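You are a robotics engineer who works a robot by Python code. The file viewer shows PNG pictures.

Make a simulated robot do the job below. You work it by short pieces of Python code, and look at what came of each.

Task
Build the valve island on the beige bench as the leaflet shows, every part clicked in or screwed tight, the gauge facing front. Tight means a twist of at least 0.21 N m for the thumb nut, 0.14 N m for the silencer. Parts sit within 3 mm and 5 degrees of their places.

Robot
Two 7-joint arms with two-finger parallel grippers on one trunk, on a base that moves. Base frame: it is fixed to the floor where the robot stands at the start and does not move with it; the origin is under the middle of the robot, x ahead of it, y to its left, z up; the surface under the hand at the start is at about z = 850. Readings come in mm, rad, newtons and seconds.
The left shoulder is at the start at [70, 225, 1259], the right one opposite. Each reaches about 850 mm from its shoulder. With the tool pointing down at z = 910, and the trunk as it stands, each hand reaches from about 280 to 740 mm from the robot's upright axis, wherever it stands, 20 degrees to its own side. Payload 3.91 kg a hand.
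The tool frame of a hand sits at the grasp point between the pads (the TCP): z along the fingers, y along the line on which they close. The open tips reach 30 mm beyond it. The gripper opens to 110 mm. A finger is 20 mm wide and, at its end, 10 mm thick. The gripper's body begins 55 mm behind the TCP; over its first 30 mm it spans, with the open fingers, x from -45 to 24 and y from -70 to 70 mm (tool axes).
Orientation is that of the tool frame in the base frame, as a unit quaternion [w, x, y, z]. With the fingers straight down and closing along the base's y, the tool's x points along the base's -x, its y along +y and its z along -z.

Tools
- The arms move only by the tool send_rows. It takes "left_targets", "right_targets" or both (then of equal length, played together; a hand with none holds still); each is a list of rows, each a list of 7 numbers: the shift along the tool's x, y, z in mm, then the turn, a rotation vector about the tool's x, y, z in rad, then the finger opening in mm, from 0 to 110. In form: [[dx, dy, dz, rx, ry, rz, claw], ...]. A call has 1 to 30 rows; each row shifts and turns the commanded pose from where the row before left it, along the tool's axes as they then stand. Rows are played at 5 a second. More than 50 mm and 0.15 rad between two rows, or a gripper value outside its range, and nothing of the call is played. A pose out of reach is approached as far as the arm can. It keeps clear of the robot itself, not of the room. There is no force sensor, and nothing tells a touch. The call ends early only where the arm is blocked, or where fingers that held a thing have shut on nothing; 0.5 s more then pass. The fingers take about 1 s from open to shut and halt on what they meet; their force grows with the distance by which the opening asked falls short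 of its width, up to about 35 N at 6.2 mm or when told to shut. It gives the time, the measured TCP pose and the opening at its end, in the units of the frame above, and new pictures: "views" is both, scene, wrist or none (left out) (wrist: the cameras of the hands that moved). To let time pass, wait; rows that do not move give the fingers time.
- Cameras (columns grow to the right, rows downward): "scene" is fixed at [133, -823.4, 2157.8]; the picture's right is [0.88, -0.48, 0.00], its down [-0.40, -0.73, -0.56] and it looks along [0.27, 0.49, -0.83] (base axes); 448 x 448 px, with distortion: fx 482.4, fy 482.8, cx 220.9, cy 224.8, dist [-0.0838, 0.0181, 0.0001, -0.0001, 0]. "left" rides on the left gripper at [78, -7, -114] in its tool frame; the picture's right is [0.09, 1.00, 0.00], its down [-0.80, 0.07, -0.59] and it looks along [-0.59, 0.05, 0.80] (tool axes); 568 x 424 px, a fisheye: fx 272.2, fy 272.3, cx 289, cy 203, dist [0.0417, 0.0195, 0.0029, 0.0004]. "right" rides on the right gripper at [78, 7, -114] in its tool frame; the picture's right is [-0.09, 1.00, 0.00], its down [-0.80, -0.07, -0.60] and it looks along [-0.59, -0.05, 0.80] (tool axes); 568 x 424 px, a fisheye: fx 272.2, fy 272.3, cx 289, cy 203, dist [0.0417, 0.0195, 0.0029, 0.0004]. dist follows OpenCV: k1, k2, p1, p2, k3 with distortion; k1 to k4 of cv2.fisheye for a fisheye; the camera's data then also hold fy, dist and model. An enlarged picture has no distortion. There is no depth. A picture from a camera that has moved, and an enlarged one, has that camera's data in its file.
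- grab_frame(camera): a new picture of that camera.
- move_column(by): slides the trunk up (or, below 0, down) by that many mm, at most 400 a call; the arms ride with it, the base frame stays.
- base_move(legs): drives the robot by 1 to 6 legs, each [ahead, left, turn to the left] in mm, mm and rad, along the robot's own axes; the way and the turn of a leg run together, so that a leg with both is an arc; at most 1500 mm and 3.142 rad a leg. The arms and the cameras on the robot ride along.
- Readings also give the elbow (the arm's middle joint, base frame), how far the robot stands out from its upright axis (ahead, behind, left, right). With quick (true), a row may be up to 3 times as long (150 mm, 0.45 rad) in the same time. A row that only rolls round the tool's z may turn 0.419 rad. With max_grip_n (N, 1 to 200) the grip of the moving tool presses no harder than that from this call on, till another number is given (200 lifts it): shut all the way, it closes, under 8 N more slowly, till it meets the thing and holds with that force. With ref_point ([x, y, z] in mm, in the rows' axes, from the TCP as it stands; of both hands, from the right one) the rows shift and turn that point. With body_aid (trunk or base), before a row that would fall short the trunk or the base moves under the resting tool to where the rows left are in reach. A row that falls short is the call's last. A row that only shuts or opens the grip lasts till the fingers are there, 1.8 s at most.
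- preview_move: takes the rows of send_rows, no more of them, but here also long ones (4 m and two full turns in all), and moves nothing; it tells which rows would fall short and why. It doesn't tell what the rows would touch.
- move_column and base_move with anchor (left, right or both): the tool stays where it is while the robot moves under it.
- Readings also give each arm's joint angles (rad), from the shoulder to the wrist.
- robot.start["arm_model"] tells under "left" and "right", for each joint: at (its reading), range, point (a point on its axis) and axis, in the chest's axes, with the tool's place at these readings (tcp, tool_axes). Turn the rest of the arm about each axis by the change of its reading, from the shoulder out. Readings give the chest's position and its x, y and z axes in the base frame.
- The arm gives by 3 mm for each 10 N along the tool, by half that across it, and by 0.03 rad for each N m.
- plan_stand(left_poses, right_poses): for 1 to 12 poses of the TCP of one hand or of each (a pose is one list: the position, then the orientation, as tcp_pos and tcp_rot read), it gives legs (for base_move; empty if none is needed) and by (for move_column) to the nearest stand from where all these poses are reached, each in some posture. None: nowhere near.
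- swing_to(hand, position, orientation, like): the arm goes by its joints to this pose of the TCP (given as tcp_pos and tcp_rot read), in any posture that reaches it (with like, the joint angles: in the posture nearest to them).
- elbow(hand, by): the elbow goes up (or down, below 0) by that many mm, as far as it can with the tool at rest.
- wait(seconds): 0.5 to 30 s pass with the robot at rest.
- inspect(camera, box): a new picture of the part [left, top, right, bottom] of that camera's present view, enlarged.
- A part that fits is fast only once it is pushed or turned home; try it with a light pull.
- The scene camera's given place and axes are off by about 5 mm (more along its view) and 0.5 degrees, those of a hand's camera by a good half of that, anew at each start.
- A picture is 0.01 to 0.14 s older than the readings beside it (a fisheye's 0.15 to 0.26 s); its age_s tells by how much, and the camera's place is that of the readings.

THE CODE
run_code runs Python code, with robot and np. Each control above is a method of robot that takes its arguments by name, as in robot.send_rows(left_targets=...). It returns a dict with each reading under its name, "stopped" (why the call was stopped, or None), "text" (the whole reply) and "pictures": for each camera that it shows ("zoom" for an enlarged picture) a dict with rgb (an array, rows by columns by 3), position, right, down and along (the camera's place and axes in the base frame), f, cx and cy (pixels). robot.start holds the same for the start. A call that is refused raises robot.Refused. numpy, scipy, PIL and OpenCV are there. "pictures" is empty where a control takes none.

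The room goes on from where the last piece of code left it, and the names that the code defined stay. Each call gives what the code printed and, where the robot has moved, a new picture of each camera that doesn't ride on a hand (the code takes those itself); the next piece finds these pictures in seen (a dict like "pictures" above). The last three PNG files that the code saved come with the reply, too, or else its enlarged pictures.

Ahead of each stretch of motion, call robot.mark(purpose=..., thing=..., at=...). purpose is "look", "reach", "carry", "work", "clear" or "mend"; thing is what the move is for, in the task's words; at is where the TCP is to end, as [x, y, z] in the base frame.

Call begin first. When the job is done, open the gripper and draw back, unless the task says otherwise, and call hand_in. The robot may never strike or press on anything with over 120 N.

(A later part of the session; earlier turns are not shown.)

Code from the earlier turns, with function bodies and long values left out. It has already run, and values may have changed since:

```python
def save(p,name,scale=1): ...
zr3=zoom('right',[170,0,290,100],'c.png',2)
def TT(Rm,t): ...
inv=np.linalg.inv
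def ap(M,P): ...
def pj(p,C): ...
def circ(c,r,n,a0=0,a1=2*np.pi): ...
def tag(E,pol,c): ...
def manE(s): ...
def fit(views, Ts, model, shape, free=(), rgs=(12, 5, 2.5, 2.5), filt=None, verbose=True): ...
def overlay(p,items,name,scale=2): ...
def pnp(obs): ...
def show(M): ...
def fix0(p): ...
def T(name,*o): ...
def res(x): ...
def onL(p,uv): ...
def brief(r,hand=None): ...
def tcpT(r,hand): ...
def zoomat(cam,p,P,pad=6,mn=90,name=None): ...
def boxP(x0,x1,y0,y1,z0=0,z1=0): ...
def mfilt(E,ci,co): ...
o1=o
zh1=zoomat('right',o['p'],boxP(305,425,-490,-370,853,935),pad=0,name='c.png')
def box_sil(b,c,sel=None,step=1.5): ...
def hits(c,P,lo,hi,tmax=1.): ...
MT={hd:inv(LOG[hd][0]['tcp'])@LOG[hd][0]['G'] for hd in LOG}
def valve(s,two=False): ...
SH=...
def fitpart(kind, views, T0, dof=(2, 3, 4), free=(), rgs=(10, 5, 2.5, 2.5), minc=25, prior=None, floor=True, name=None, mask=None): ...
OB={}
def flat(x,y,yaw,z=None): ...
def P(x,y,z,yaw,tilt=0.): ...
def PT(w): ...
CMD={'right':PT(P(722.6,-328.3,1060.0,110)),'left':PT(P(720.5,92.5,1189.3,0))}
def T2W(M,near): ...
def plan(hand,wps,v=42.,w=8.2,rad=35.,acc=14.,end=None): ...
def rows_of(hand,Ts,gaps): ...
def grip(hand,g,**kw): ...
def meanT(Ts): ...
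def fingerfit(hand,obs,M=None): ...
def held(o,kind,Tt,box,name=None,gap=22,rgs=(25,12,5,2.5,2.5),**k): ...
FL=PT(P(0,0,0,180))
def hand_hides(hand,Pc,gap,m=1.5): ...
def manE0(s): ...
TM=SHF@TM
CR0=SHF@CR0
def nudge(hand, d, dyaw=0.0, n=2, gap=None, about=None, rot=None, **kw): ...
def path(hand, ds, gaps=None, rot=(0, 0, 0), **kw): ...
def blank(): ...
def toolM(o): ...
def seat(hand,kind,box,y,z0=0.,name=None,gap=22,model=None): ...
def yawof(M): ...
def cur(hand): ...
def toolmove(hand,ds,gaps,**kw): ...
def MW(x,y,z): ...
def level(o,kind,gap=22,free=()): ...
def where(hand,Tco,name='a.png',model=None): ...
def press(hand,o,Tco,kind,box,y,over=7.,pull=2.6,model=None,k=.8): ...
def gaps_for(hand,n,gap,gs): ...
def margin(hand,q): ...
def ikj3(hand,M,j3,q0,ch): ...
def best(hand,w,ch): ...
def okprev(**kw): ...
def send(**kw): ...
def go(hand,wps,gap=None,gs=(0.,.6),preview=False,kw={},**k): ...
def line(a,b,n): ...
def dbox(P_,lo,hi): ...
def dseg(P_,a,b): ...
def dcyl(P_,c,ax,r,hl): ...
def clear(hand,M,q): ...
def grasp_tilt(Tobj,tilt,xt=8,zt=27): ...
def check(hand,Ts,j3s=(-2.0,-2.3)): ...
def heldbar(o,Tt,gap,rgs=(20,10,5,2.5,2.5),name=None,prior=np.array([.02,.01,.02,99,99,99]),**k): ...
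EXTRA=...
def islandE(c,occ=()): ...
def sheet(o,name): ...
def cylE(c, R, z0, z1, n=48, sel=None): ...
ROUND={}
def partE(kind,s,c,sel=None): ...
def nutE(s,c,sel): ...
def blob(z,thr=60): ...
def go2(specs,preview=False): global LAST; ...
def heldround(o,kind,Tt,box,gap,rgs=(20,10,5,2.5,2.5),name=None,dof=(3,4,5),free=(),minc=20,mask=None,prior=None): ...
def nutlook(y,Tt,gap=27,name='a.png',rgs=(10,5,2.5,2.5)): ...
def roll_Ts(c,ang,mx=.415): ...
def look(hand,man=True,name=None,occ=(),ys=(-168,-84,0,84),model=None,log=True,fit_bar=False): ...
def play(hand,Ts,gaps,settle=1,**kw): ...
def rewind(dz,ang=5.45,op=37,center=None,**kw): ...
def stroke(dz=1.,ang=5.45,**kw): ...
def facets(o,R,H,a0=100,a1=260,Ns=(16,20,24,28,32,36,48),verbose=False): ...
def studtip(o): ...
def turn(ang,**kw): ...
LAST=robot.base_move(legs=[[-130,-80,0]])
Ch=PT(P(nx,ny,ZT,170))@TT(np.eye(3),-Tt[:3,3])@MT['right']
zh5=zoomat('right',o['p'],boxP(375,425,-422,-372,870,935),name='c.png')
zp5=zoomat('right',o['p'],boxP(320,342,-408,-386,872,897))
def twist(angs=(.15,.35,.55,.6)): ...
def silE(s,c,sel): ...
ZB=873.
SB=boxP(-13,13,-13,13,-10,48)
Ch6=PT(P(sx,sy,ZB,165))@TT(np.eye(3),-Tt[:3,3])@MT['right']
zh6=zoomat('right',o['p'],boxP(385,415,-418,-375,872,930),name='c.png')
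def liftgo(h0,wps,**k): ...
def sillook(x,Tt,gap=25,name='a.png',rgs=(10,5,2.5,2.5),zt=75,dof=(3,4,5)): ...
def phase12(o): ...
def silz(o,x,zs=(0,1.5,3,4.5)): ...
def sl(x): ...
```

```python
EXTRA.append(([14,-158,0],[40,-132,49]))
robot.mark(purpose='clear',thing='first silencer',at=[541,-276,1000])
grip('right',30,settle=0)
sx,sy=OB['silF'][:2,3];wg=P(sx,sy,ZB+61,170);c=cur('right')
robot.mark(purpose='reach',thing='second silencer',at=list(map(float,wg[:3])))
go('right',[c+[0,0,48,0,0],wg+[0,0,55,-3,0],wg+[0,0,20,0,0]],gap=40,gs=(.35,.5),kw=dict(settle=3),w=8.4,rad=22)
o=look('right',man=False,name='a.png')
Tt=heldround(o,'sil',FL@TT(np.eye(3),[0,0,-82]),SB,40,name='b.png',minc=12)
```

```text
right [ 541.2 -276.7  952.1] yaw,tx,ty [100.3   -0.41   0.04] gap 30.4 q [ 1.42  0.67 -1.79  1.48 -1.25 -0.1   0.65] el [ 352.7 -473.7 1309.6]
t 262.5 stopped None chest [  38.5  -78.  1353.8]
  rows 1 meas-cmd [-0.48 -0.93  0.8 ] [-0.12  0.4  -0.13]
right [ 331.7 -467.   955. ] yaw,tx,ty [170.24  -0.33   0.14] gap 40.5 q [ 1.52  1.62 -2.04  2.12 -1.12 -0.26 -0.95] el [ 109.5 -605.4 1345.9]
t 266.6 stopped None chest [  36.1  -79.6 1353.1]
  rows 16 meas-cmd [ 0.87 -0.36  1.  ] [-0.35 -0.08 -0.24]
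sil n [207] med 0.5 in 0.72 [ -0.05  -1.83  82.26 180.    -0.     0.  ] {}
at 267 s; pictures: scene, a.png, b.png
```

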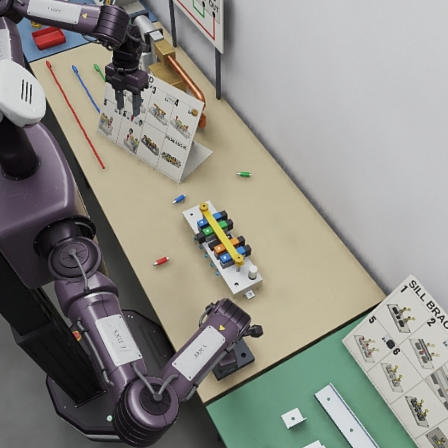

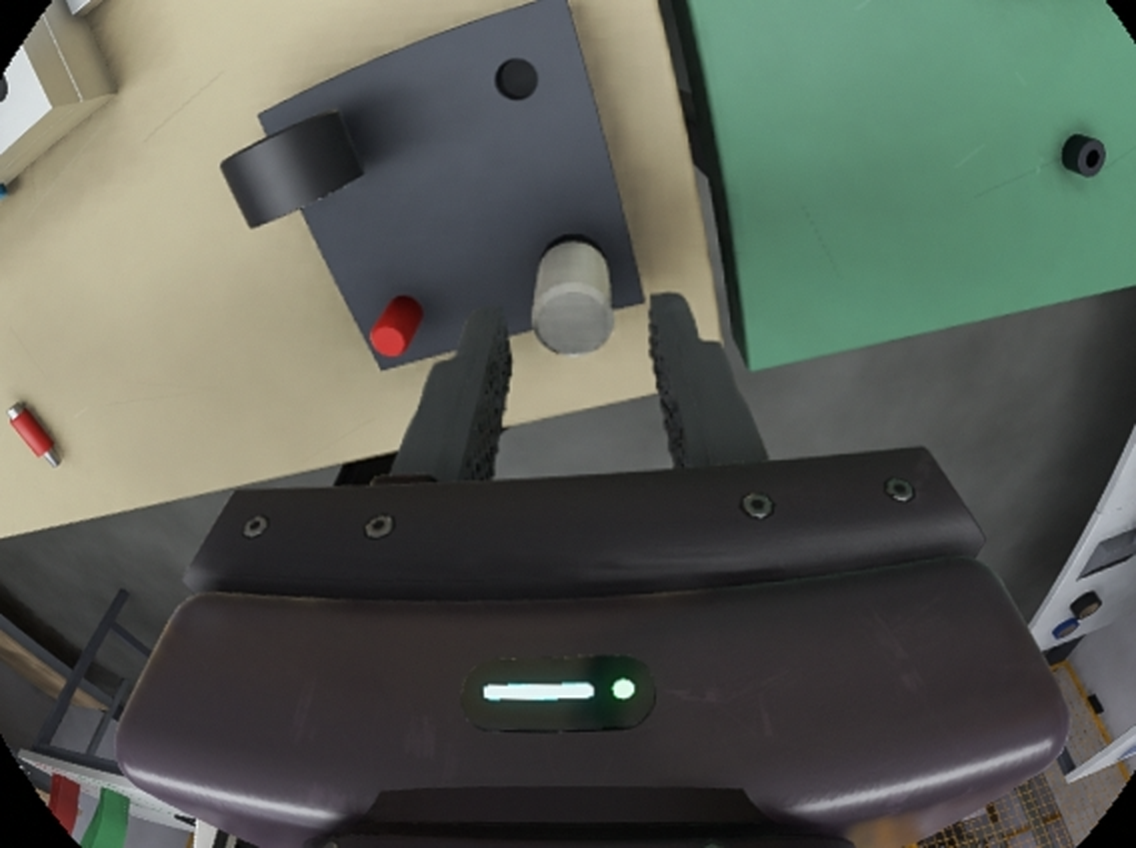

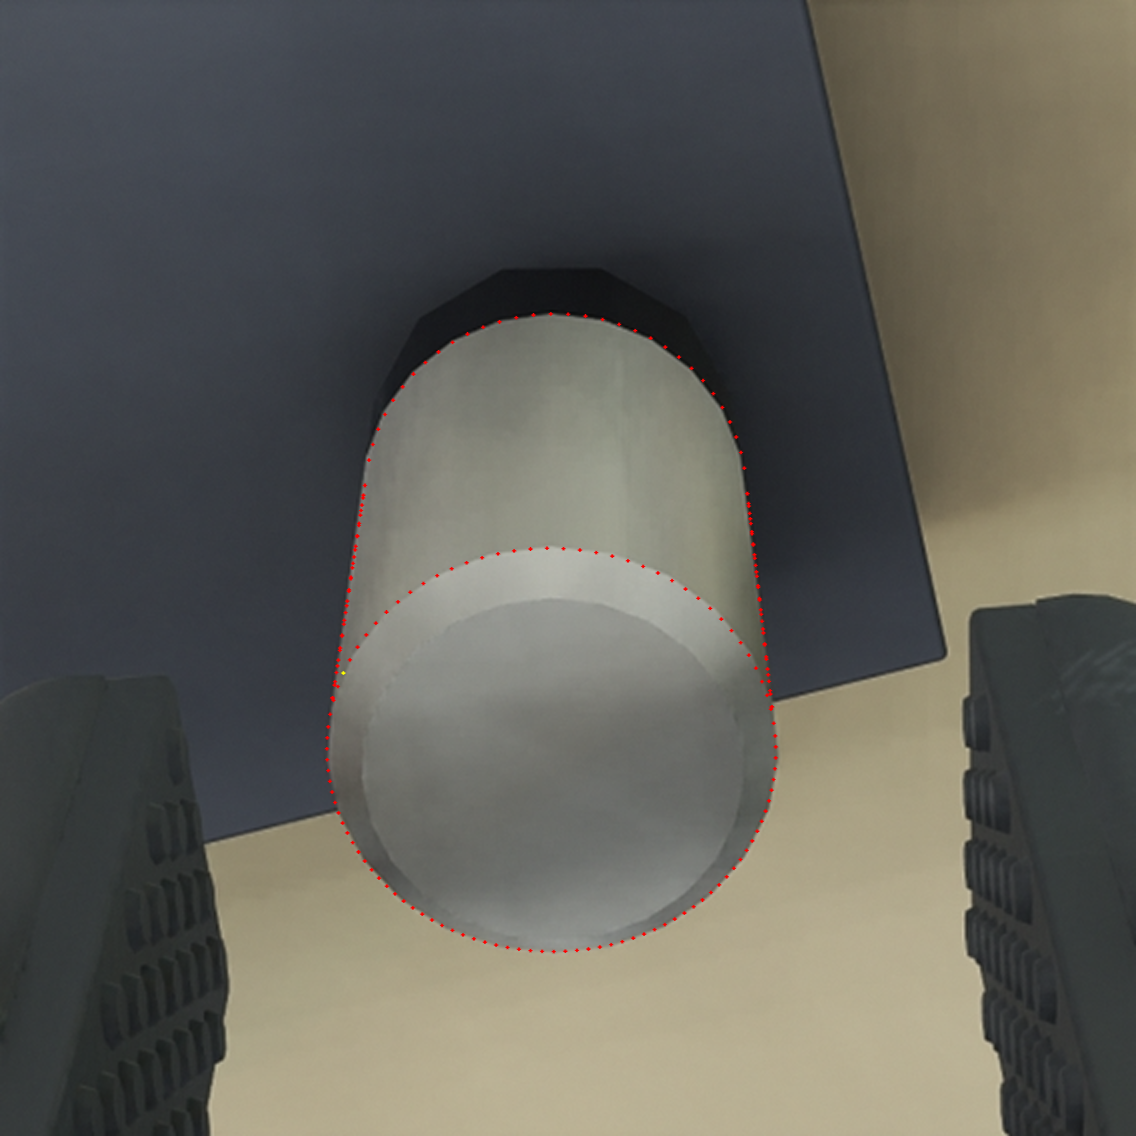

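```python
Ch7=PT(P(sx,sy,ZB,170.2))@TT(np.eye(3),-Tt[:3,3])@MT['right']
zh7=zoomat('right',o['p'],boxP(385,415,-418,-375,872,930));zp7=zoomat('right',o['p'],boxP(320,342,-408,-386,872,897))
t=MW(-27,-145,18+61.5);wp=P(*t,302)
W=lambda c:[P(c[0]+12,c[1]+10,1020,185),P(440,-345,1022,255),wp+[0,-4,35,-10,0],wp]
go('right',W(cur('right')),preview=True)
toolmove('right',[[0,-1.5,8],[0,-1.5,16],[0,-1.5,20.5],[0,-1.5,20.5],[0,-1.5,20.5]],[40,40,40,40,0],settle=0)
robot.mark(purpose='carry',thing='second silencer',at=list(map(float,t)))
liftgo((5,15,27),W(cur('right')),w=8.4,rad=25)
o,Tt=sillook(-27,FL@TT(np.eye(3),[0,0,-61.5]),rgs=(20,10,5,2.5,2.5))
overlay(o['zp'],[(o['Tco'],partE('sil',SH['sil'],inv(o['Tco'])[:3,3])[0],(255,0,0))],'a.png',1)
print(LAST["right joints allow a turn about the tool's z of"])
```

```text
20 every row is in reach
right [ 331.2 -466.1  935.2] yaw,tx,ty [170.24  -0.32   0.26] gap 23.1 q [ 1.48  1.57 -2.06  2.08 -1.04 -0.28 -0.96] el [ 123.6 -605.3 1344.9]
t 268.2 stopped None chest [  36.1  -79.6 1353.1]
  rows 5 meas-cmd [ 0.11 -0.94  1.7 ] [-0.36 -0.2  -0.24]
right [ 486.1 -275.9  968.3] yaw,tx,ty [-57.64  -0.05   0.16] gap 23.1 q [ 1.59  0.75 -2.    1.78 -1.16 -0.07 -2.69] el [ 337.9 -493.1 1351.6]
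t 273.3 stopped None chest [  38.4  -77.4 1355.3]
  rows 25 meas-cmd [-1.48  0.03 -0.3 ] [ 0.16  0.04 -0.36]
island n 781 med 0.2 in 0.93 seen [ 513.51 -131.82  888.9    -0.11    0.15    0.53] tool-cmd [-1.93  1.4  -0.61]
sil n [115] med 0.23 in 0.96 [ -0.71  -0.04  61.58 180.    -0.     0.  ] {}
  part in manifold [ -28.6  -144.2    17.31] axis [ 0.02 -0.01]
  yaw-cmd 0.1
[5.76, -0.349]
at 273 s; pictures: scene, a.png
```

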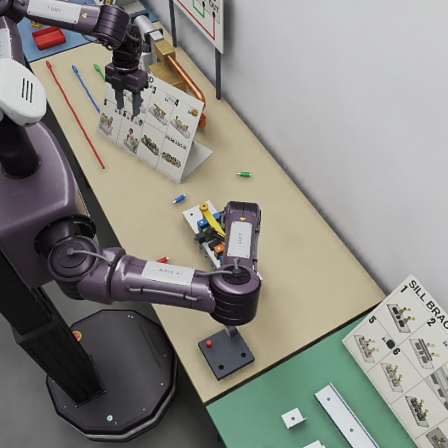

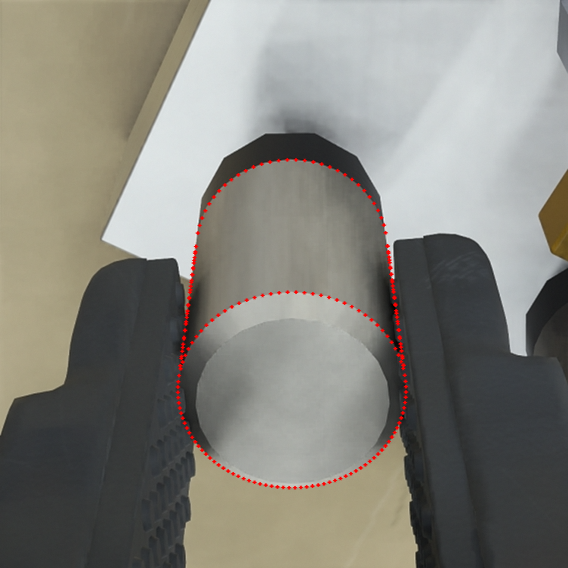

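```python
robot.mark(purpose='work',thing='second silencer',at=list(map(float,MW(-27,-145,62))))
path('right',[[1.3,-.7,z] for z in(-1.5,-4.5,-7,-9.5,-12,-14.5)],settle=3)
o,Tt=sillook(-27,Tt,zt=60)
if o['Tmo'][2,3]<5:
    off=ap(TM,toolM(o)[:3,3])-CMD['right'][:3,3];CMD['right'][:2,3]+=off[:2]*.6
    c2=CMD['right'].copy();c2[:2,3]=MW(-27,-145,0)[:2];c2[2,3]-=.7
    Ts=[c2]+roll_Ts(c2,5.55);play('right',Ts,[0]*len(Ts),settle=3);o=sl(-27)
```

```text
right [ 488.3 -275.5  953.6] yaw,tx,ty [-57.64  -0.05   0.16] gap 23.1 q [ 1.58  0.73 -2.04  1.74 -1.11 -0.07 -2.7 ] el [ 339.8 -491.2 1347.8]
t 275.2 stopped None chest [  38.2  -79.  1355.4]
  rows 9 meas-cmd [-0.59  1.12 -0.5 ] [ 0.16  0.04 -0.36]
island n 817 med 0.2 in 0.93 seen [ 513.67 -131.41  888.28   -0.16    0.08    0.51] tool-cmd [-1.59  1.24  0.56]
sil n [117] med 0.31 in 0.85 [ -0.84   0.01  62.05 180.    -0.     0.  ] {}
  part in manifold [ -26.92 -145.01    3.51] axis [ 0.08 -0.14]
  yaw-cmd 0.1
right [ 487.6 -275.   953.5] yaw,tx,ty [-15.63  -0.13  -0.1 ] gap 23.1 q [ 1.35  0.79 -1.72  1.71 -1.29 -0.2   2.76] el [ 324.6 -499.4 1300.4]
t 279.1 stopped None chest [  38.2  -77.4 1353.9]
  rows 19 meas-cmd [0.02 0.93 0.1 ] [ 0.1  -0.13 -0.36]
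island n 727 med 0.24 in 0.88 seen [ 513.82 -130.72  889.93   -0.08    0.08    0.35] tool-cmd [-0.66  0.38 -0.16]
sil n [106] med 0.28 in 0.8 [ -26.68 -144.96    1.75    0.      0.    164.01] {}
  scan z 2.2 phase 12.0
  lag 0.25
at 279 s; pictures: scene, a.png
```

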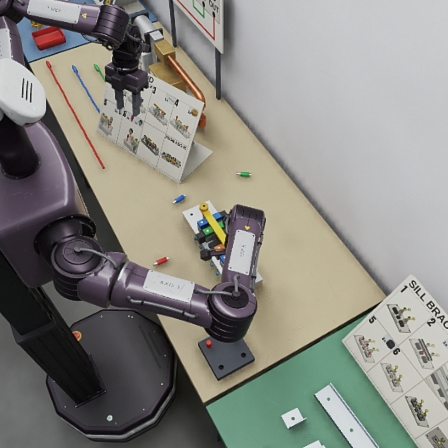

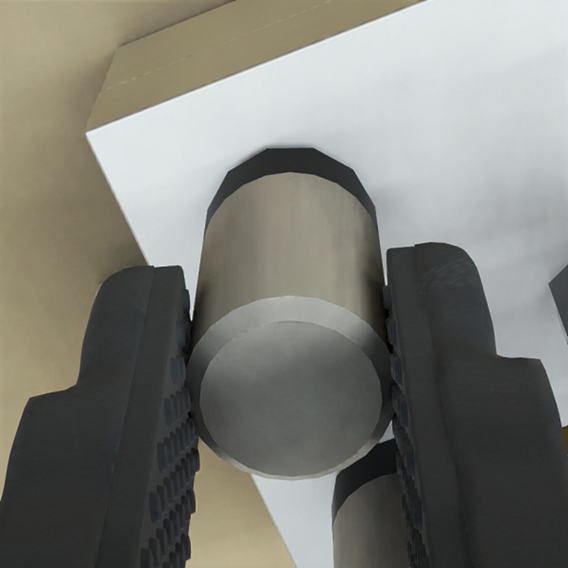

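```python
CMD['right'][:3,3]+=[-.5,.3,0]
rewind(-.3,5.5,op=30,settle=0,quiet=True,center=MW(-27,-145,0));stroke(1.,5.5,settle=2);o=sl(-27)
if o['lag']<.6:
    rewind(-.3,5.5,op=30,settle=0,quiet=True);stroke(1.,5.5,settle=3);o=sl(-27)
```

```text
right [ 489.1 -276.1  953.7] yaw,tx,ty [-16.1   -0.02  -0.11] gap 23.4 q [ 1.28  0.79 -1.63  1.7  -1.33 -0.24  2.75] el [ 321.7 -501.3 1290.2]
t 288.0 stopped None chest [  38.8  -78.7 1353.4]
  rows 19 meas-cmd [ 1.52 -0.17  1.  ] [-0.02 -0.11  0.11]
island n 733 med 0.26 in 0.87 seen [ 513.91 -131.24  888.95   -0.04    0.16    0.19] tool-cmd [ 0.98 -0.05  0.51]
sil n [106] med 0.42 in 0.75 [ -26.74 -144.89    0.63    0.      0.    164.01] {}
  scan z 0.9 phase 22.0
  lag -0.05
right [ 489.7 -275.2  952.5] yaw,tx,ty [-15.98  -0.02  -0.11] gap 23.4 q [ 1.28  0.79 -1.64  1.7  -1.32 -0.24  2.74] el [ 320.1 -500.6 1290.4]
t 297.7 stopped None chest [  38.4  -77.8 1354. ]
  rows 20 meas-cmd [2.12 0.73 0.5 ] [-0.02 -0.11 -0.01]
island n 727 med 0.24 in 0.88 seen [ 513.74 -130.6   889.42    0.03    0.15    0.4 ] tool-cmd [ 1.46 -0.26  0.44]
sil n [107] med 0.26 in 0.92 [ -26.72 -144.91   -0.29    0.      0.    164.01] {}
  scan z 0.1 phase 10.0
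  lag -0.1
at 298 s; pictures: scene, a.png
```

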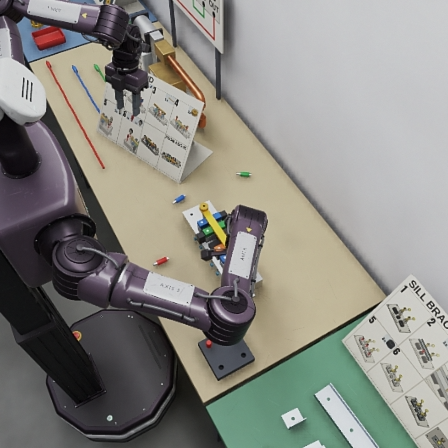

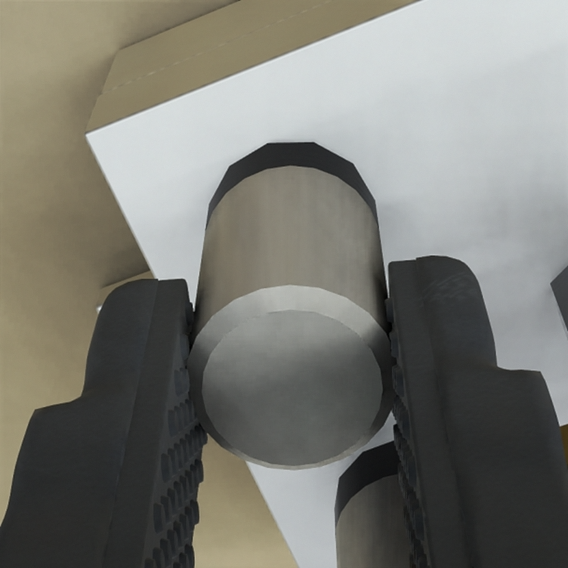

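```python
rewind(0,4.71,op=30,settle=0,quiet=True,center=MW(-27.6,-145,0))
stroke(.3,2.65,settle=3);o=sl(-27)
```

```text
right [ 487.3 -277.5  951.1] yaw,tx,ty [102.75   0.     0.  ] gap 23.5 q [ 1.39  0.79 -1.77  1.72 -1.26 -0.18  0.71] el [ 330.4 -498.1 1308.5]
t 305.0 stopped None chest [  39.7  -77.5 1351.4]
  rows 13 meas-cmd [ 0.32 -1.57 -0.6 ] [ 0.    0.   -0.71]
island n 112 med 0.17 in 0.98 seen [ 512.69 -130.32  889.86    0.26    0.05    0.46] tool-cmd [ 0.98 -1.63 -0.01]
sil n [104] med 0.22 in 0.98 [ -27.   -144.8    -0.19    0.      0.    -77.96] {}
  scan z 0.1 phase 0.0
  lag 0.51
at 305 s; pictures: scene, a.png
```

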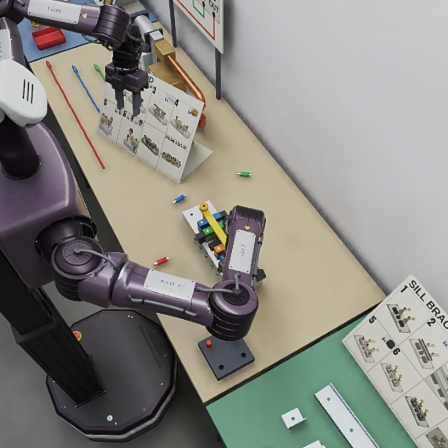

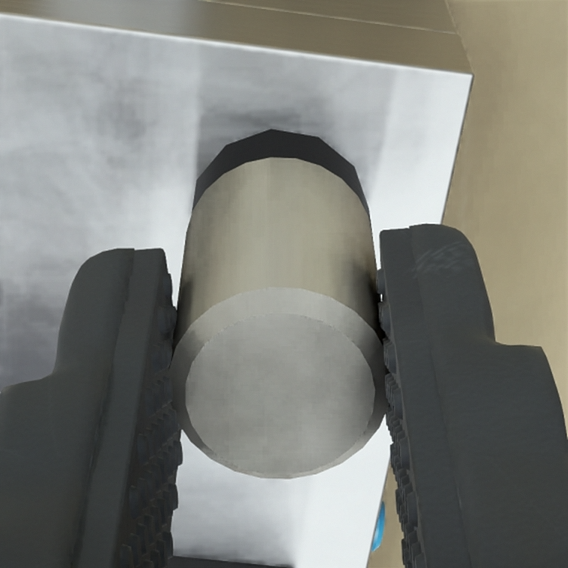

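```python
EXTRA.append(([-40,-158,0],[-14,-132,49]))
robot.mark(purpose='clear',thing='second silencer',at=[487,-276,1000])
grip('right',30,settle=0)
sx,sy=OB['plug'][:2,3];wg=P(sx,sy,ZB+35,175);c=cur('right')
robot.mark(purpose='reach',thing='red plug',at=list(map(float,wg[:3])))
go('right',[c+[0,0,45,0,0],wg+[0,0,75,-3,0],wg+[0,0,22,0,0]],kw=dict(settle=3),w=8.4,rad=22)
o=look('right',man=False,name='a.png')
def plugE(s,c,sel):
    E,K=cylE(c,s['R'],s['z0'],s['H']-s['ch'],n=64,sel=sel);a,b=K
    return np.vstack([E[:14],E[50:],circ([0,0,s['H']],s['rt'],48)]),K
ROUND['plug']=plugE;SH['plug']=dict(R=7.5,H=24.,ch=1.5,z0=.2,rt=6.)
_,sp=fitpart('plug',[(zh1,o1['Cm'],None,0),(zp5,Ch,None,0)],OB['plug'],dof=(3,4),free=('R','H','rt','z0'),floor=False,rgs=(8,4,2.5),minc=8)
PLB=boxP(-8,8,-8,8,-14,24)
Tt=heldround(o,'plug',FL@TT(np.eye(3),[0,0,-57]),PLB,30,name='b.png',minc=8)
```

```text
right [ 487.  -277.7  951.4] yaw,tx,ty [102.18  -0.02   0.16] gap 30.4 q [ 1.39  0.79 -1.77  1.72 -1.26 -0.18  0.71] el [ 330.4 -498.1 1308.5]
t 306.0 stopped None chest [  38.4  -79.1 1351.1]
  rows 1 meas-cmd [ 0.02 -1.77 -0.3 ] [-0.16 -0.02 -0.14]
right [ 330.1 -396.6  931.7] yaw,tx,ty [175.41  -0.34   0.01] gap 30.4 q [ 1.39  1.41 -2.02  2.16 -1.04 -0.36 -0.82] el [ 169.9 -597.8 1334.6]
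t 310.2 stopped None chest [  38.   -79.8 1354.6]
  rows 17 meas-cmd [-0.2  -0.07  1.7 ] [-0.34  0.01 -0.41]
plug n [134, 131] med 0.18 in 0.88 [ 330.24 -396.61  873.      0.      0.      0.  ] {'R': 7.5, 'H': 23.86, 'rt': 5.99, 'z0': -0.18}
plug n [130] med 0.29 in 0.85 [  0.02  -2.65  57.64 180.    -0.     0.  ] {}
at 310 s; pictures: scene, a.png, b.png
```

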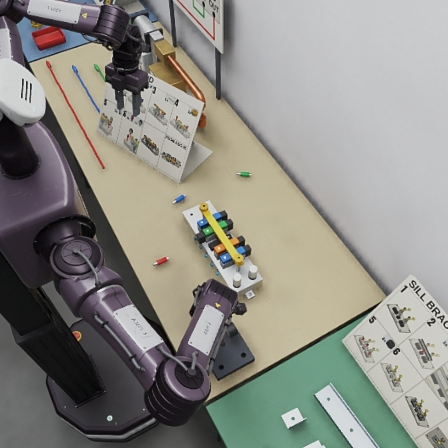

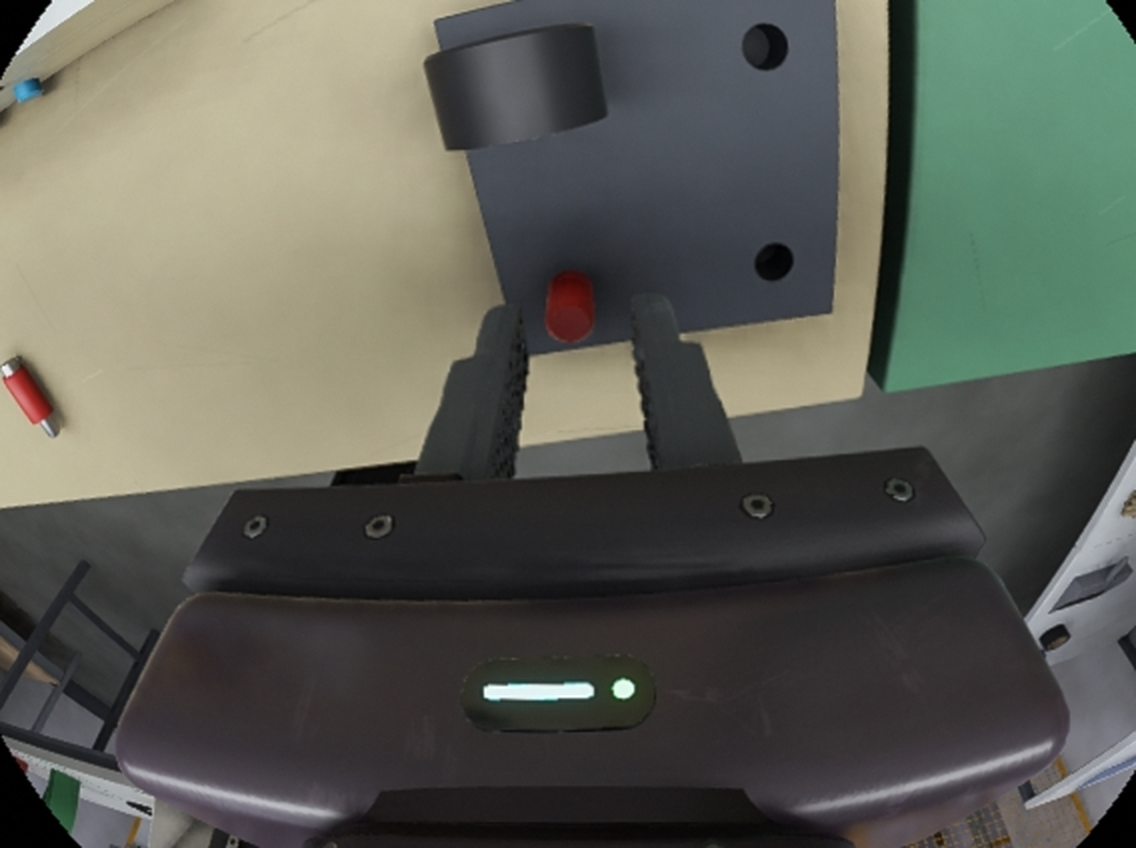

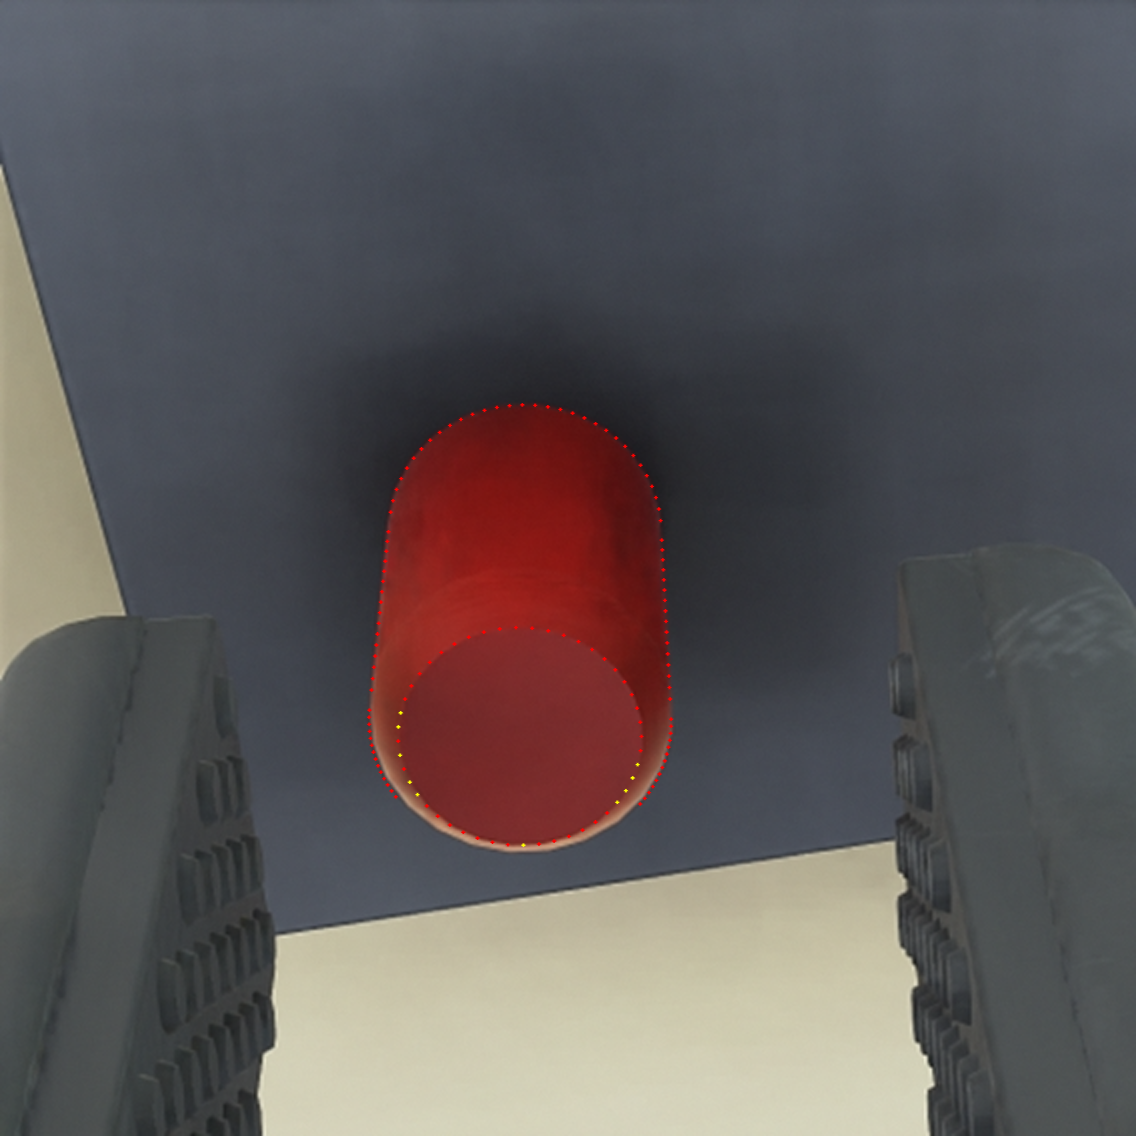

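```python
Ch8=PT(P(sx,sy,ZB,175.2))@TT(np.eye(3),-Tt[:3,3])@MT['right']
zh8=zoomat('right',o['p'],boxP(385,415,-418,-375,872,930))
t=MW(-27,145,22+35);wp=P(*t,180)
W=lambda c:[P(c[0]+5,c[1]+25,975,176),P(425,-30,975,180),wp+[0,0,25,0,0],wp]
go('right',W(cur('right')),preview=True)
toolmove('right',[[0,-2.2,8],[0,-2.2,17],[0,-2.2,22.5],[0,-2.2,22.5],[0,-2.2,22.5]],[30,30,30,30,0],settle=0)
robot.mark(purpose='carry',thing='red plug',at=list(map(float,MW(-27,145,35))))
liftgo((5,15,27),W(cur('right')),rad=30)
def pluglook(Tt,zt=50,rgs=(10,5,2.5,2.5),dof=(3,4,5)):
    o=look('right',occ=[([-36,136,0],[-18,154,zt])],ys=(-84,0,84))
    Tt=heldround(o,'plug',Tt,PLB,15,rgs=rgs,minc=8,dof=dof)
    overlay(o['zp'],[(o['Tco'],partE('plug',SH['plug'],inv(o['Tco'])[:3,3])[0][::2],(0,255,0))],'a.png',1);return o,Tt
o,Tt=pluglook(FL@TT(np.eye(3),[0,0,-35]),rgs=(20,10,5,2.5,2.5))
heldround(o,'plug',Tt,PLB,15,dof=(0,1,3,4,5),minc=8,rgs=(4,2.5));save(o['p'],'b.png')
```

```text
15 every row is in reach
right [ 330.3 -396.7  909. ] yaw,tx,ty [175.53  -0.34   0.13] gap 13.3 q [ 1.34  1.37 -2.02  2.12 -1.   -0.38 -0.83] el [ 179.8 -595.9 1320.6]
t 311.8 stopped None chest [  37.5  -80.1 1348.3]
  rows 5 meas-cmd [-0.19 -2.36  1.5 ] [-0.35 -0.1  -0.53]
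right [483.8  13.9 944.7] yaw,tx,ty [-179.54    0.      0.  ] gap 13.3 q [ 1.48 -0.14 -1.97  1.19 -1.18  0.05 -0.21] el [ 400.1 -237.7 1319. ]
t 316.9 stopped None chest [  38.3  -75.9 1353.5]
  rows 21 meas-cmd [-2.42 -0.17 -1.4 ] [ 0.    0.   -0.46]
island n 826 med 0.23 in 0.9 seen [ 514.41 -130.49  888.52    0.01    0.19    0.48] tool-cmd [-1.72 -0.47 -0.97]
plug n [65] med 0.25 in 0.89 [ -0.22   0.    36.05 180.    -0.     0.  ] {}
  part in manifold [-28.8  144.49  19.98] axis [-0.22  0.07]
plug n [65] med 0.21 in 0.89 [  -0.34   -0.03   36.36 -179.91   -0.      0.31] {}
  part in manifold [-28.92 144.52  19.67] axis [-0.42 -0.02]
at 317 s; pictures: scene, a.png, b.png
```

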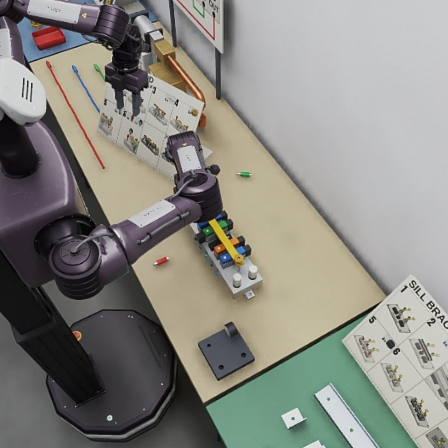

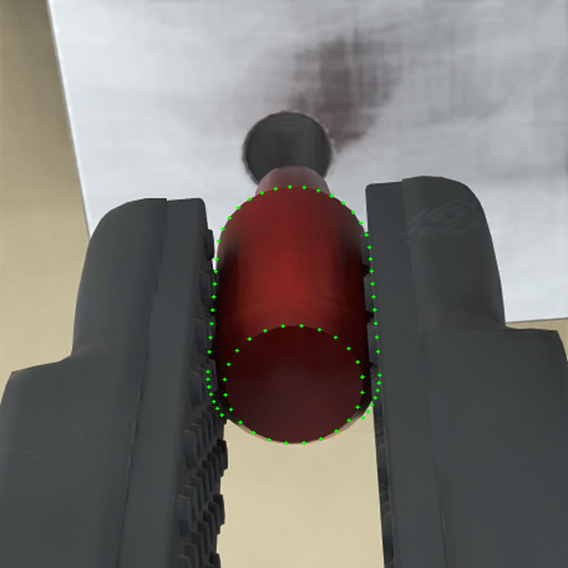

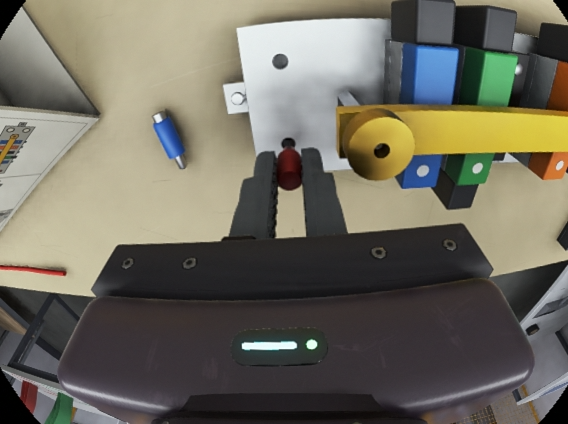

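```python
robot.mark(purpose='carry',thing='red plug',at=[float(v) for v in MW(-27,145,37)])
path('right',[[1.5,.4,-3.5]],settle=3)
o,Tt=pluglook(Tt)
```

```text
right [485.8  15.3 941.9] yaw,tx,ty [-179.54    0.      0.  ] gap 13.3 q [ 1.48 -0.14 -1.97  1.18 -1.17  0.05 -0.21] el [ 395.3 -239.2 1317.9]
t 317.7 stopped None chest [  38.3  -76.  1353.5]
  rows 4 meas-cmd [-1.92  0.82 -0.7 ] [ 0.    0.   -0.46]
island n 816 med 0.23 in 0.91 seen [ 513.99 -129.97  888.87   -0.03    0.18    0.49] tool-cmd [-1.58 -0.98 -1.29]
plug n [65] med 0.28 in 0.86 [ -0.22   0.    36.06 180.    -0.     0.  ] {}
  part in manifold [-27.18 144.41  16.15] axis [-0.21  0.03]
at 318 s; pictures: scene, a.png
```

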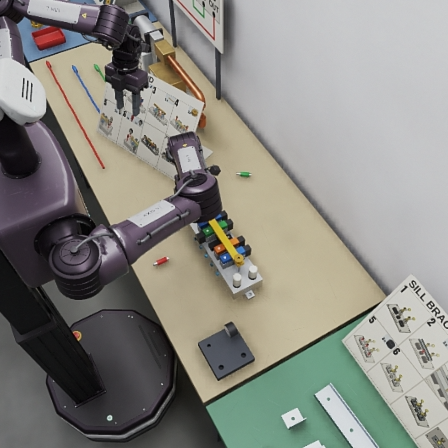

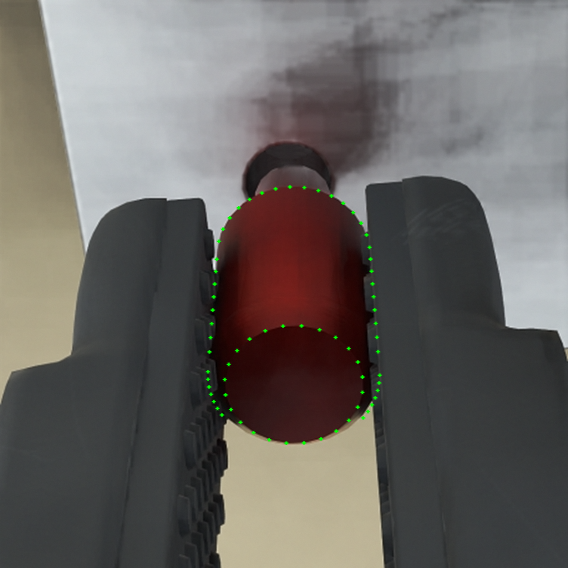

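```python
robot.mark(purpose='work',thing='red plug',at=[float(v) for v in MW(-27,145,36)])
path('right',[[.1,.5,-1],[.1,.5,-4],[.1,.5,-8],[.1,.5,-12],[.1,.5,-16]],settle=3)
o,Tt=pluglook(Tt,35)
```

```text
right [486.4  14.  925.5] yaw,tx,ty [-179.54   -0.12    0.23] gap 13.3 q [ 1.44 -0.16 -2.    1.13 -1.15  0.05 -0.24] el [ 395.3 -233.1 1310.6]
t 319.4 stopped None chest [  37.4  -76.4 1352.5]
  rows 8 meas-cmd [-1.41 -0.98 -1.1 ] [-0.11 -0.23 -0.46]
island n 703 med 0.21 in 0.89 seen [ 513.83 -131.04  888.72   -0.06    0.18    0.41] tool-cmd [-1.07 -0.92 -0.58]
plug n [57] med 0.24 in 0.88 [ -0.17  -0.01  35.98 180.    -0.     0.  ] {}
  part in manifold [-26.65 144.91   0.94] axis [-0.    0.14]
at 319 s; pictures: scene, a.png
```

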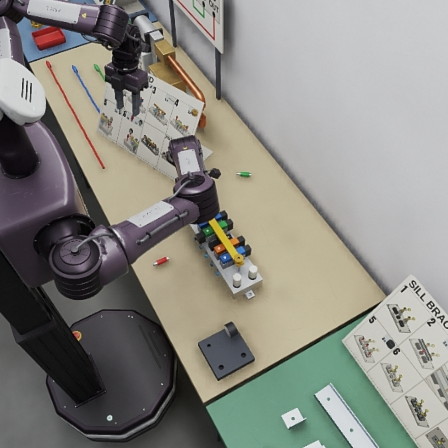

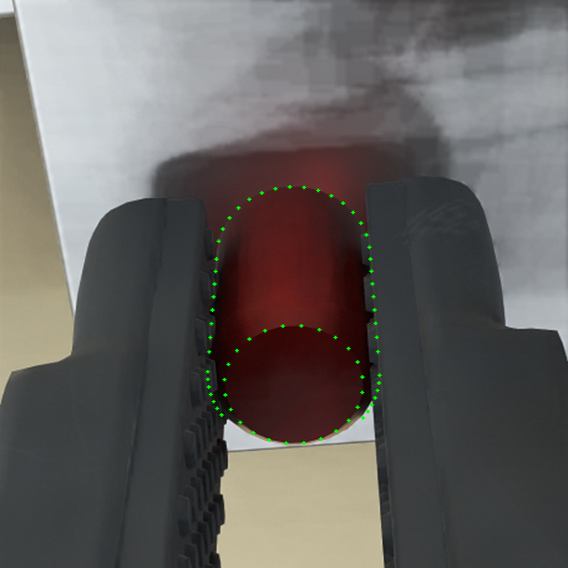

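```python
path('right',[[0,0,-2.5],[0,0,-5],[0,0,-7.3]],settle=3)
o,Tt=pluglook(Tt,35)
```

```text
right [486.5  14.  925.5] yaw,tx,ty [-179.66   -0.12    0.23] gap 13.3 q [ 1.44 -0.17 -2.    1.11 -1.15  0.06 -0.25] el [ 391.8 -232.  1307.6]
t 320.7 stopped None chest [  35.  -76. 1354.]
  rows 6 meas-cmd [-1.31 -0.98  6.2 ] [-0.11 -0.23 -0.34]
island n 707 med 0.2 in 0.88 seen [ 513.77 -131.05  888.6     0.      0.18    0.37] tool-cmd [-1.04 -0.83  6.69]
plug n [56] med 0.24 in 0.88 [ -0.21   0.01  36.02 180.    -0.     0.  ] {}
  part in manifold [-26.68 144.92   0.87] axis [0.05 0.23]
at 321 s; pictures: scene, a.png
```

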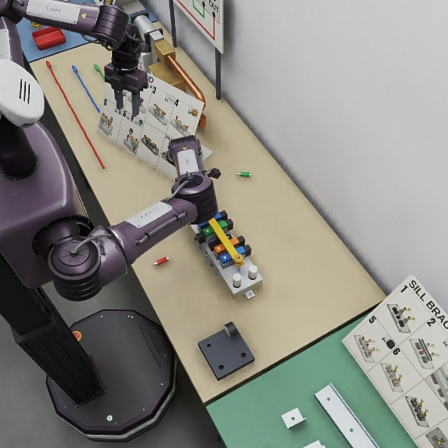

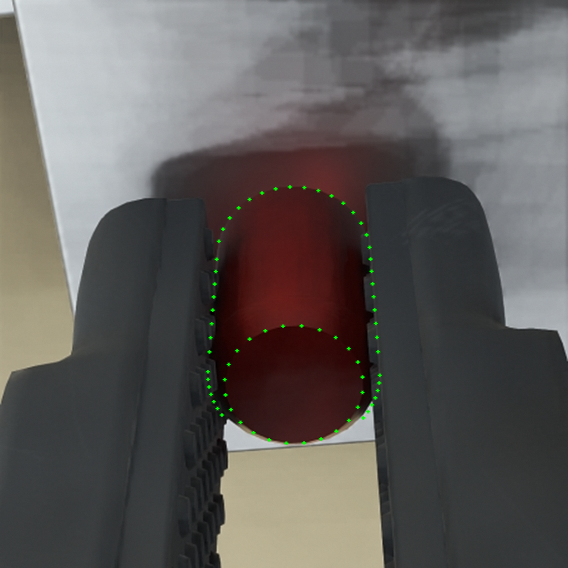

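```python
path('right',[[0,0,4],[0,0,7.6],[0,0,9.2],[0,0,10.3]],settle=3)
o,Tt=pluglook(Tt,35)
```

```text
right [486.5  13.9 925.6] yaw,tx,ty [-179.54   -0.      0.23] gap 13.3 q [ 1.44 -0.16 -1.99  1.14 -1.15  0.05 -0.23] el [ 394.8 -233.4 1308.6]
t 322.2 stopped None chest [  39.4  -76.9 1352.4]
  rows 7 meas-cmd [-1.31 -1.08 -4.  ] [-0.   -0.23 -0.46]
island n 704 med 0.21 in 0.89 seen [ 513.91 -131.02  888.69   -0.02    0.17    0.41] tool-cmd [-1.06 -0.95 -3.56]
plug n [55] med 0.23 in 0.89 [ -0.19  -0.02  36.   180.    -0.     0.  ] {}
  part in manifold [-26.67 144.92   0.94] axis [0.03 0.09]
at 322 s; pictures: scene, a.png
```

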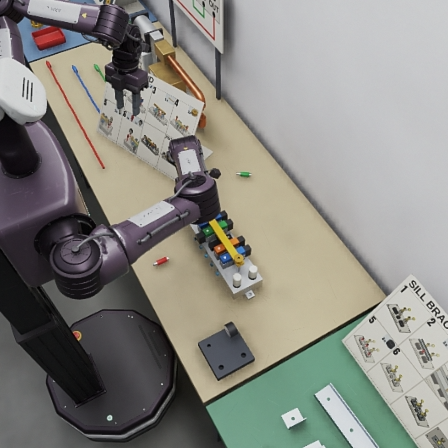

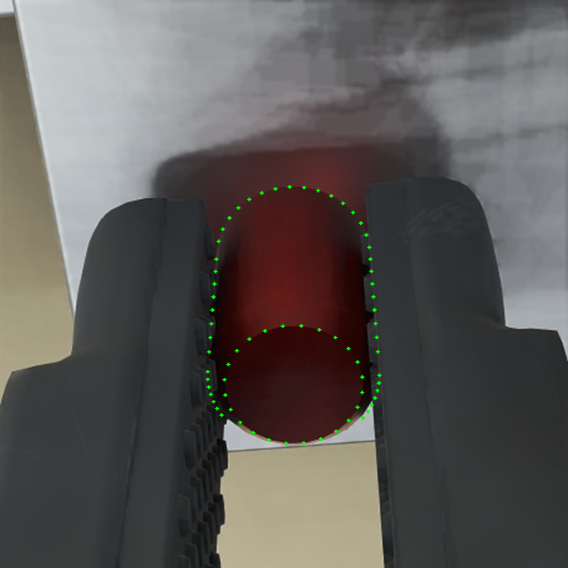

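```python
print(SH['plug'],PLB)
from PIL import Image
ims=[z['rgb'] for z in (zr3,zh1,zh5,zh6,zh7,zh8)]
print([i.shape for i in ims])
W=np.zeros((2*568,3*568,3),np.uint8)
for k,i in enumerate(ims):
    W[(k//3)*568:(k//3)*568+i.shape[0],(k%3)*568:(k%3)*568+i.shape[1]]=i[:568,:568]
Image.fromarray(W).save('a.png')
for C in (CR0,o1['Cm'],Ch,Ch6,Ch7,Ch8):print(C[:3,3])
```

```text
{'R': 7.5, 'H': 24.0, 'ch': 1.5, 'z0': 0.2, 'rt': 6.0} [[ -8.  -8. -14.]
 [ -8.  -8.  24.]
 [ -8.   8. -14.]
 [ -8.   8.  24.]
 [  8.  -8. -14.]
 [  8.  -8.  24.]
 [  8.   8. -14.]
 [  8.   8.  24.]]
[(568, 568, 3), (568, 568, 3), (568, 568, 3), (568, 568, 3), (568, 568, 3), (568, 568, 3)]
[ 420.82 -352.05 1267.73]
[ 580.84 -403.69 1169.47]
[ 403.35 -307.37 1008.03]
[ 473.91 -492.19 1068.34]
[ 404.06 -487.74 1065.56]
[ 404.95 -411.98 1040.94]
at 322 s; pictures: a.png
```

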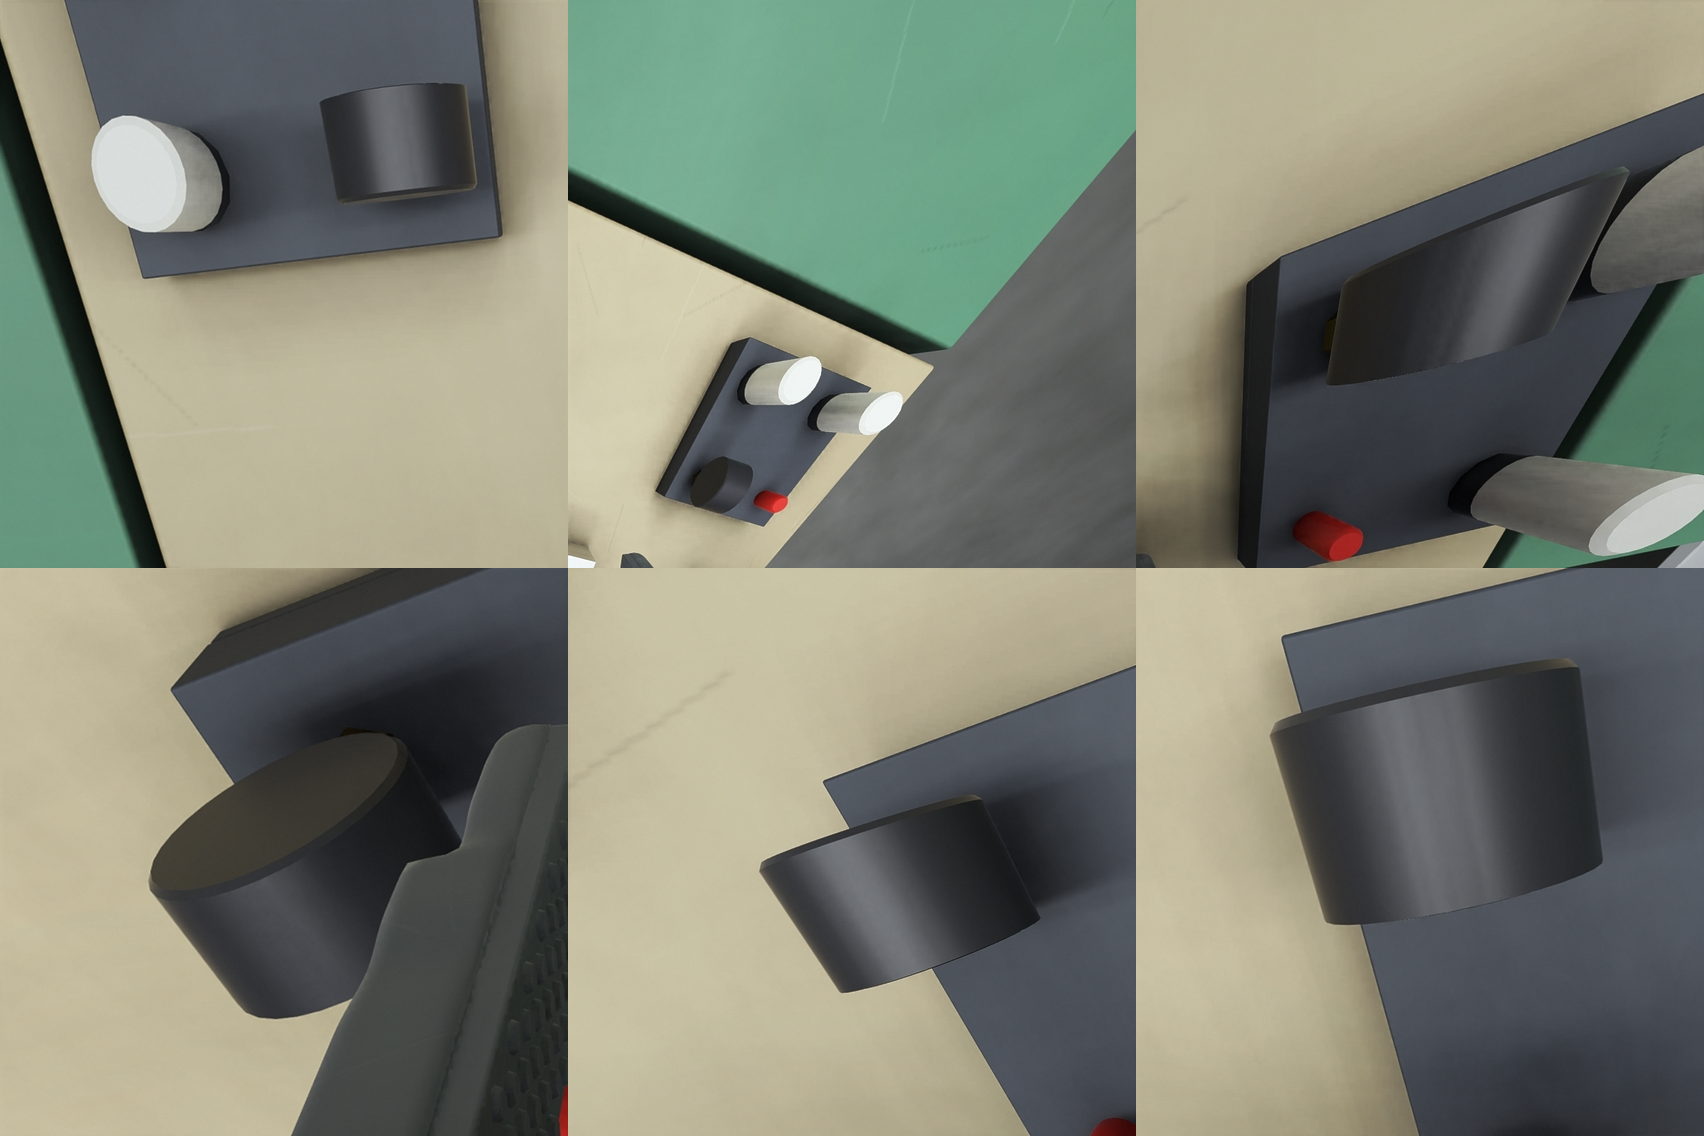

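```python
def gaugeE(s,c,sel):
    R,h,ch,Hc=s['R'],s['h'],s['ch'],s['Hc'];n=96;a=np.arange(n)*2*np.pi/n
    er=np.stack([0*a,np.cos(a),np.sin(a)],1);et=np.stack([0*a,-np.sin(a),np.cos(a)],1);ex=np.array([1.,0,0]);o=np.array([0,0,Hc])
    prof=[(-h,R,(-1,0),(0,1)),(h-ch,R,(0,1),(.707,.707)),(h,R-ch,(.707,.707),(1,0))];out=[];K=[]
    for i,(x,r,n1,n2) in enumerate(prof):
        Pp=o+x*ex+r*er;v=c-Pp;v/=np.linalg.norm(v,axis=1)[:,None]
        if sel is None:
            d1=(v*(n1[0]*ex+n1[1]*er)).sum(1);d2=(v*(n2[0]*ex+n2[1]*er)).sum(1);k=(d1*d2<0)
        else:k=sel[i]
        K.append(k);out.append(np.c_[Pp,et][k])
    d=c-o;rho=np.hypot(d[1],d[2]);a0=np.arctan2(d[2],d[1]);b=np.arccos(R/rho)
    for aa in(a0+b,a0-b):
        xs_=np.linspace(-h+1,h-ch-1,24);out.append(np.c_[xs_,0*xs_+R*np.cos(aa),0*xs_+Hc+R*np.sin(aa),np.tile(ex,(24,1))])
    return np.vstack(out),K
ROUND['gauge']=gaugeE;SH['gauge']=dict(R=20.,h=11.,ch=1.5,Hc=33.)
GV=[(zr3,CR0),(zh1,o1['Cm']),(zh5,Ch),(zh6,Ch6),(zh7,Ch7),(zh8,Ch8)]
T0=TT(np.eye(3),[400.3,-396.3,ZB])
def sheet(T,s):
    W=np.zeros((2*568,3*568,3),np.uint8)
    for k,(z,C) in enumerate(GV):
        Tk=T[k] if isinstance(T,list) else T
        Tco=inv(C)@Tk;overlay(z,[(Tco,gaugeE(s,inv(Tco)[:3,3],None)[0],(255,0,0))],'t.png',1)
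        W[(k//3)*568:(k//3+1)*568,(k%3)*568:(k%3+1)*568]=np.array(Image.open('t.png'))
    import os;os.remove('t.png');Image.fromarray(W).save('a.png')
sheet(T0,SH['gauge'])
```

```text
at 322 s; pictures: a.png
```

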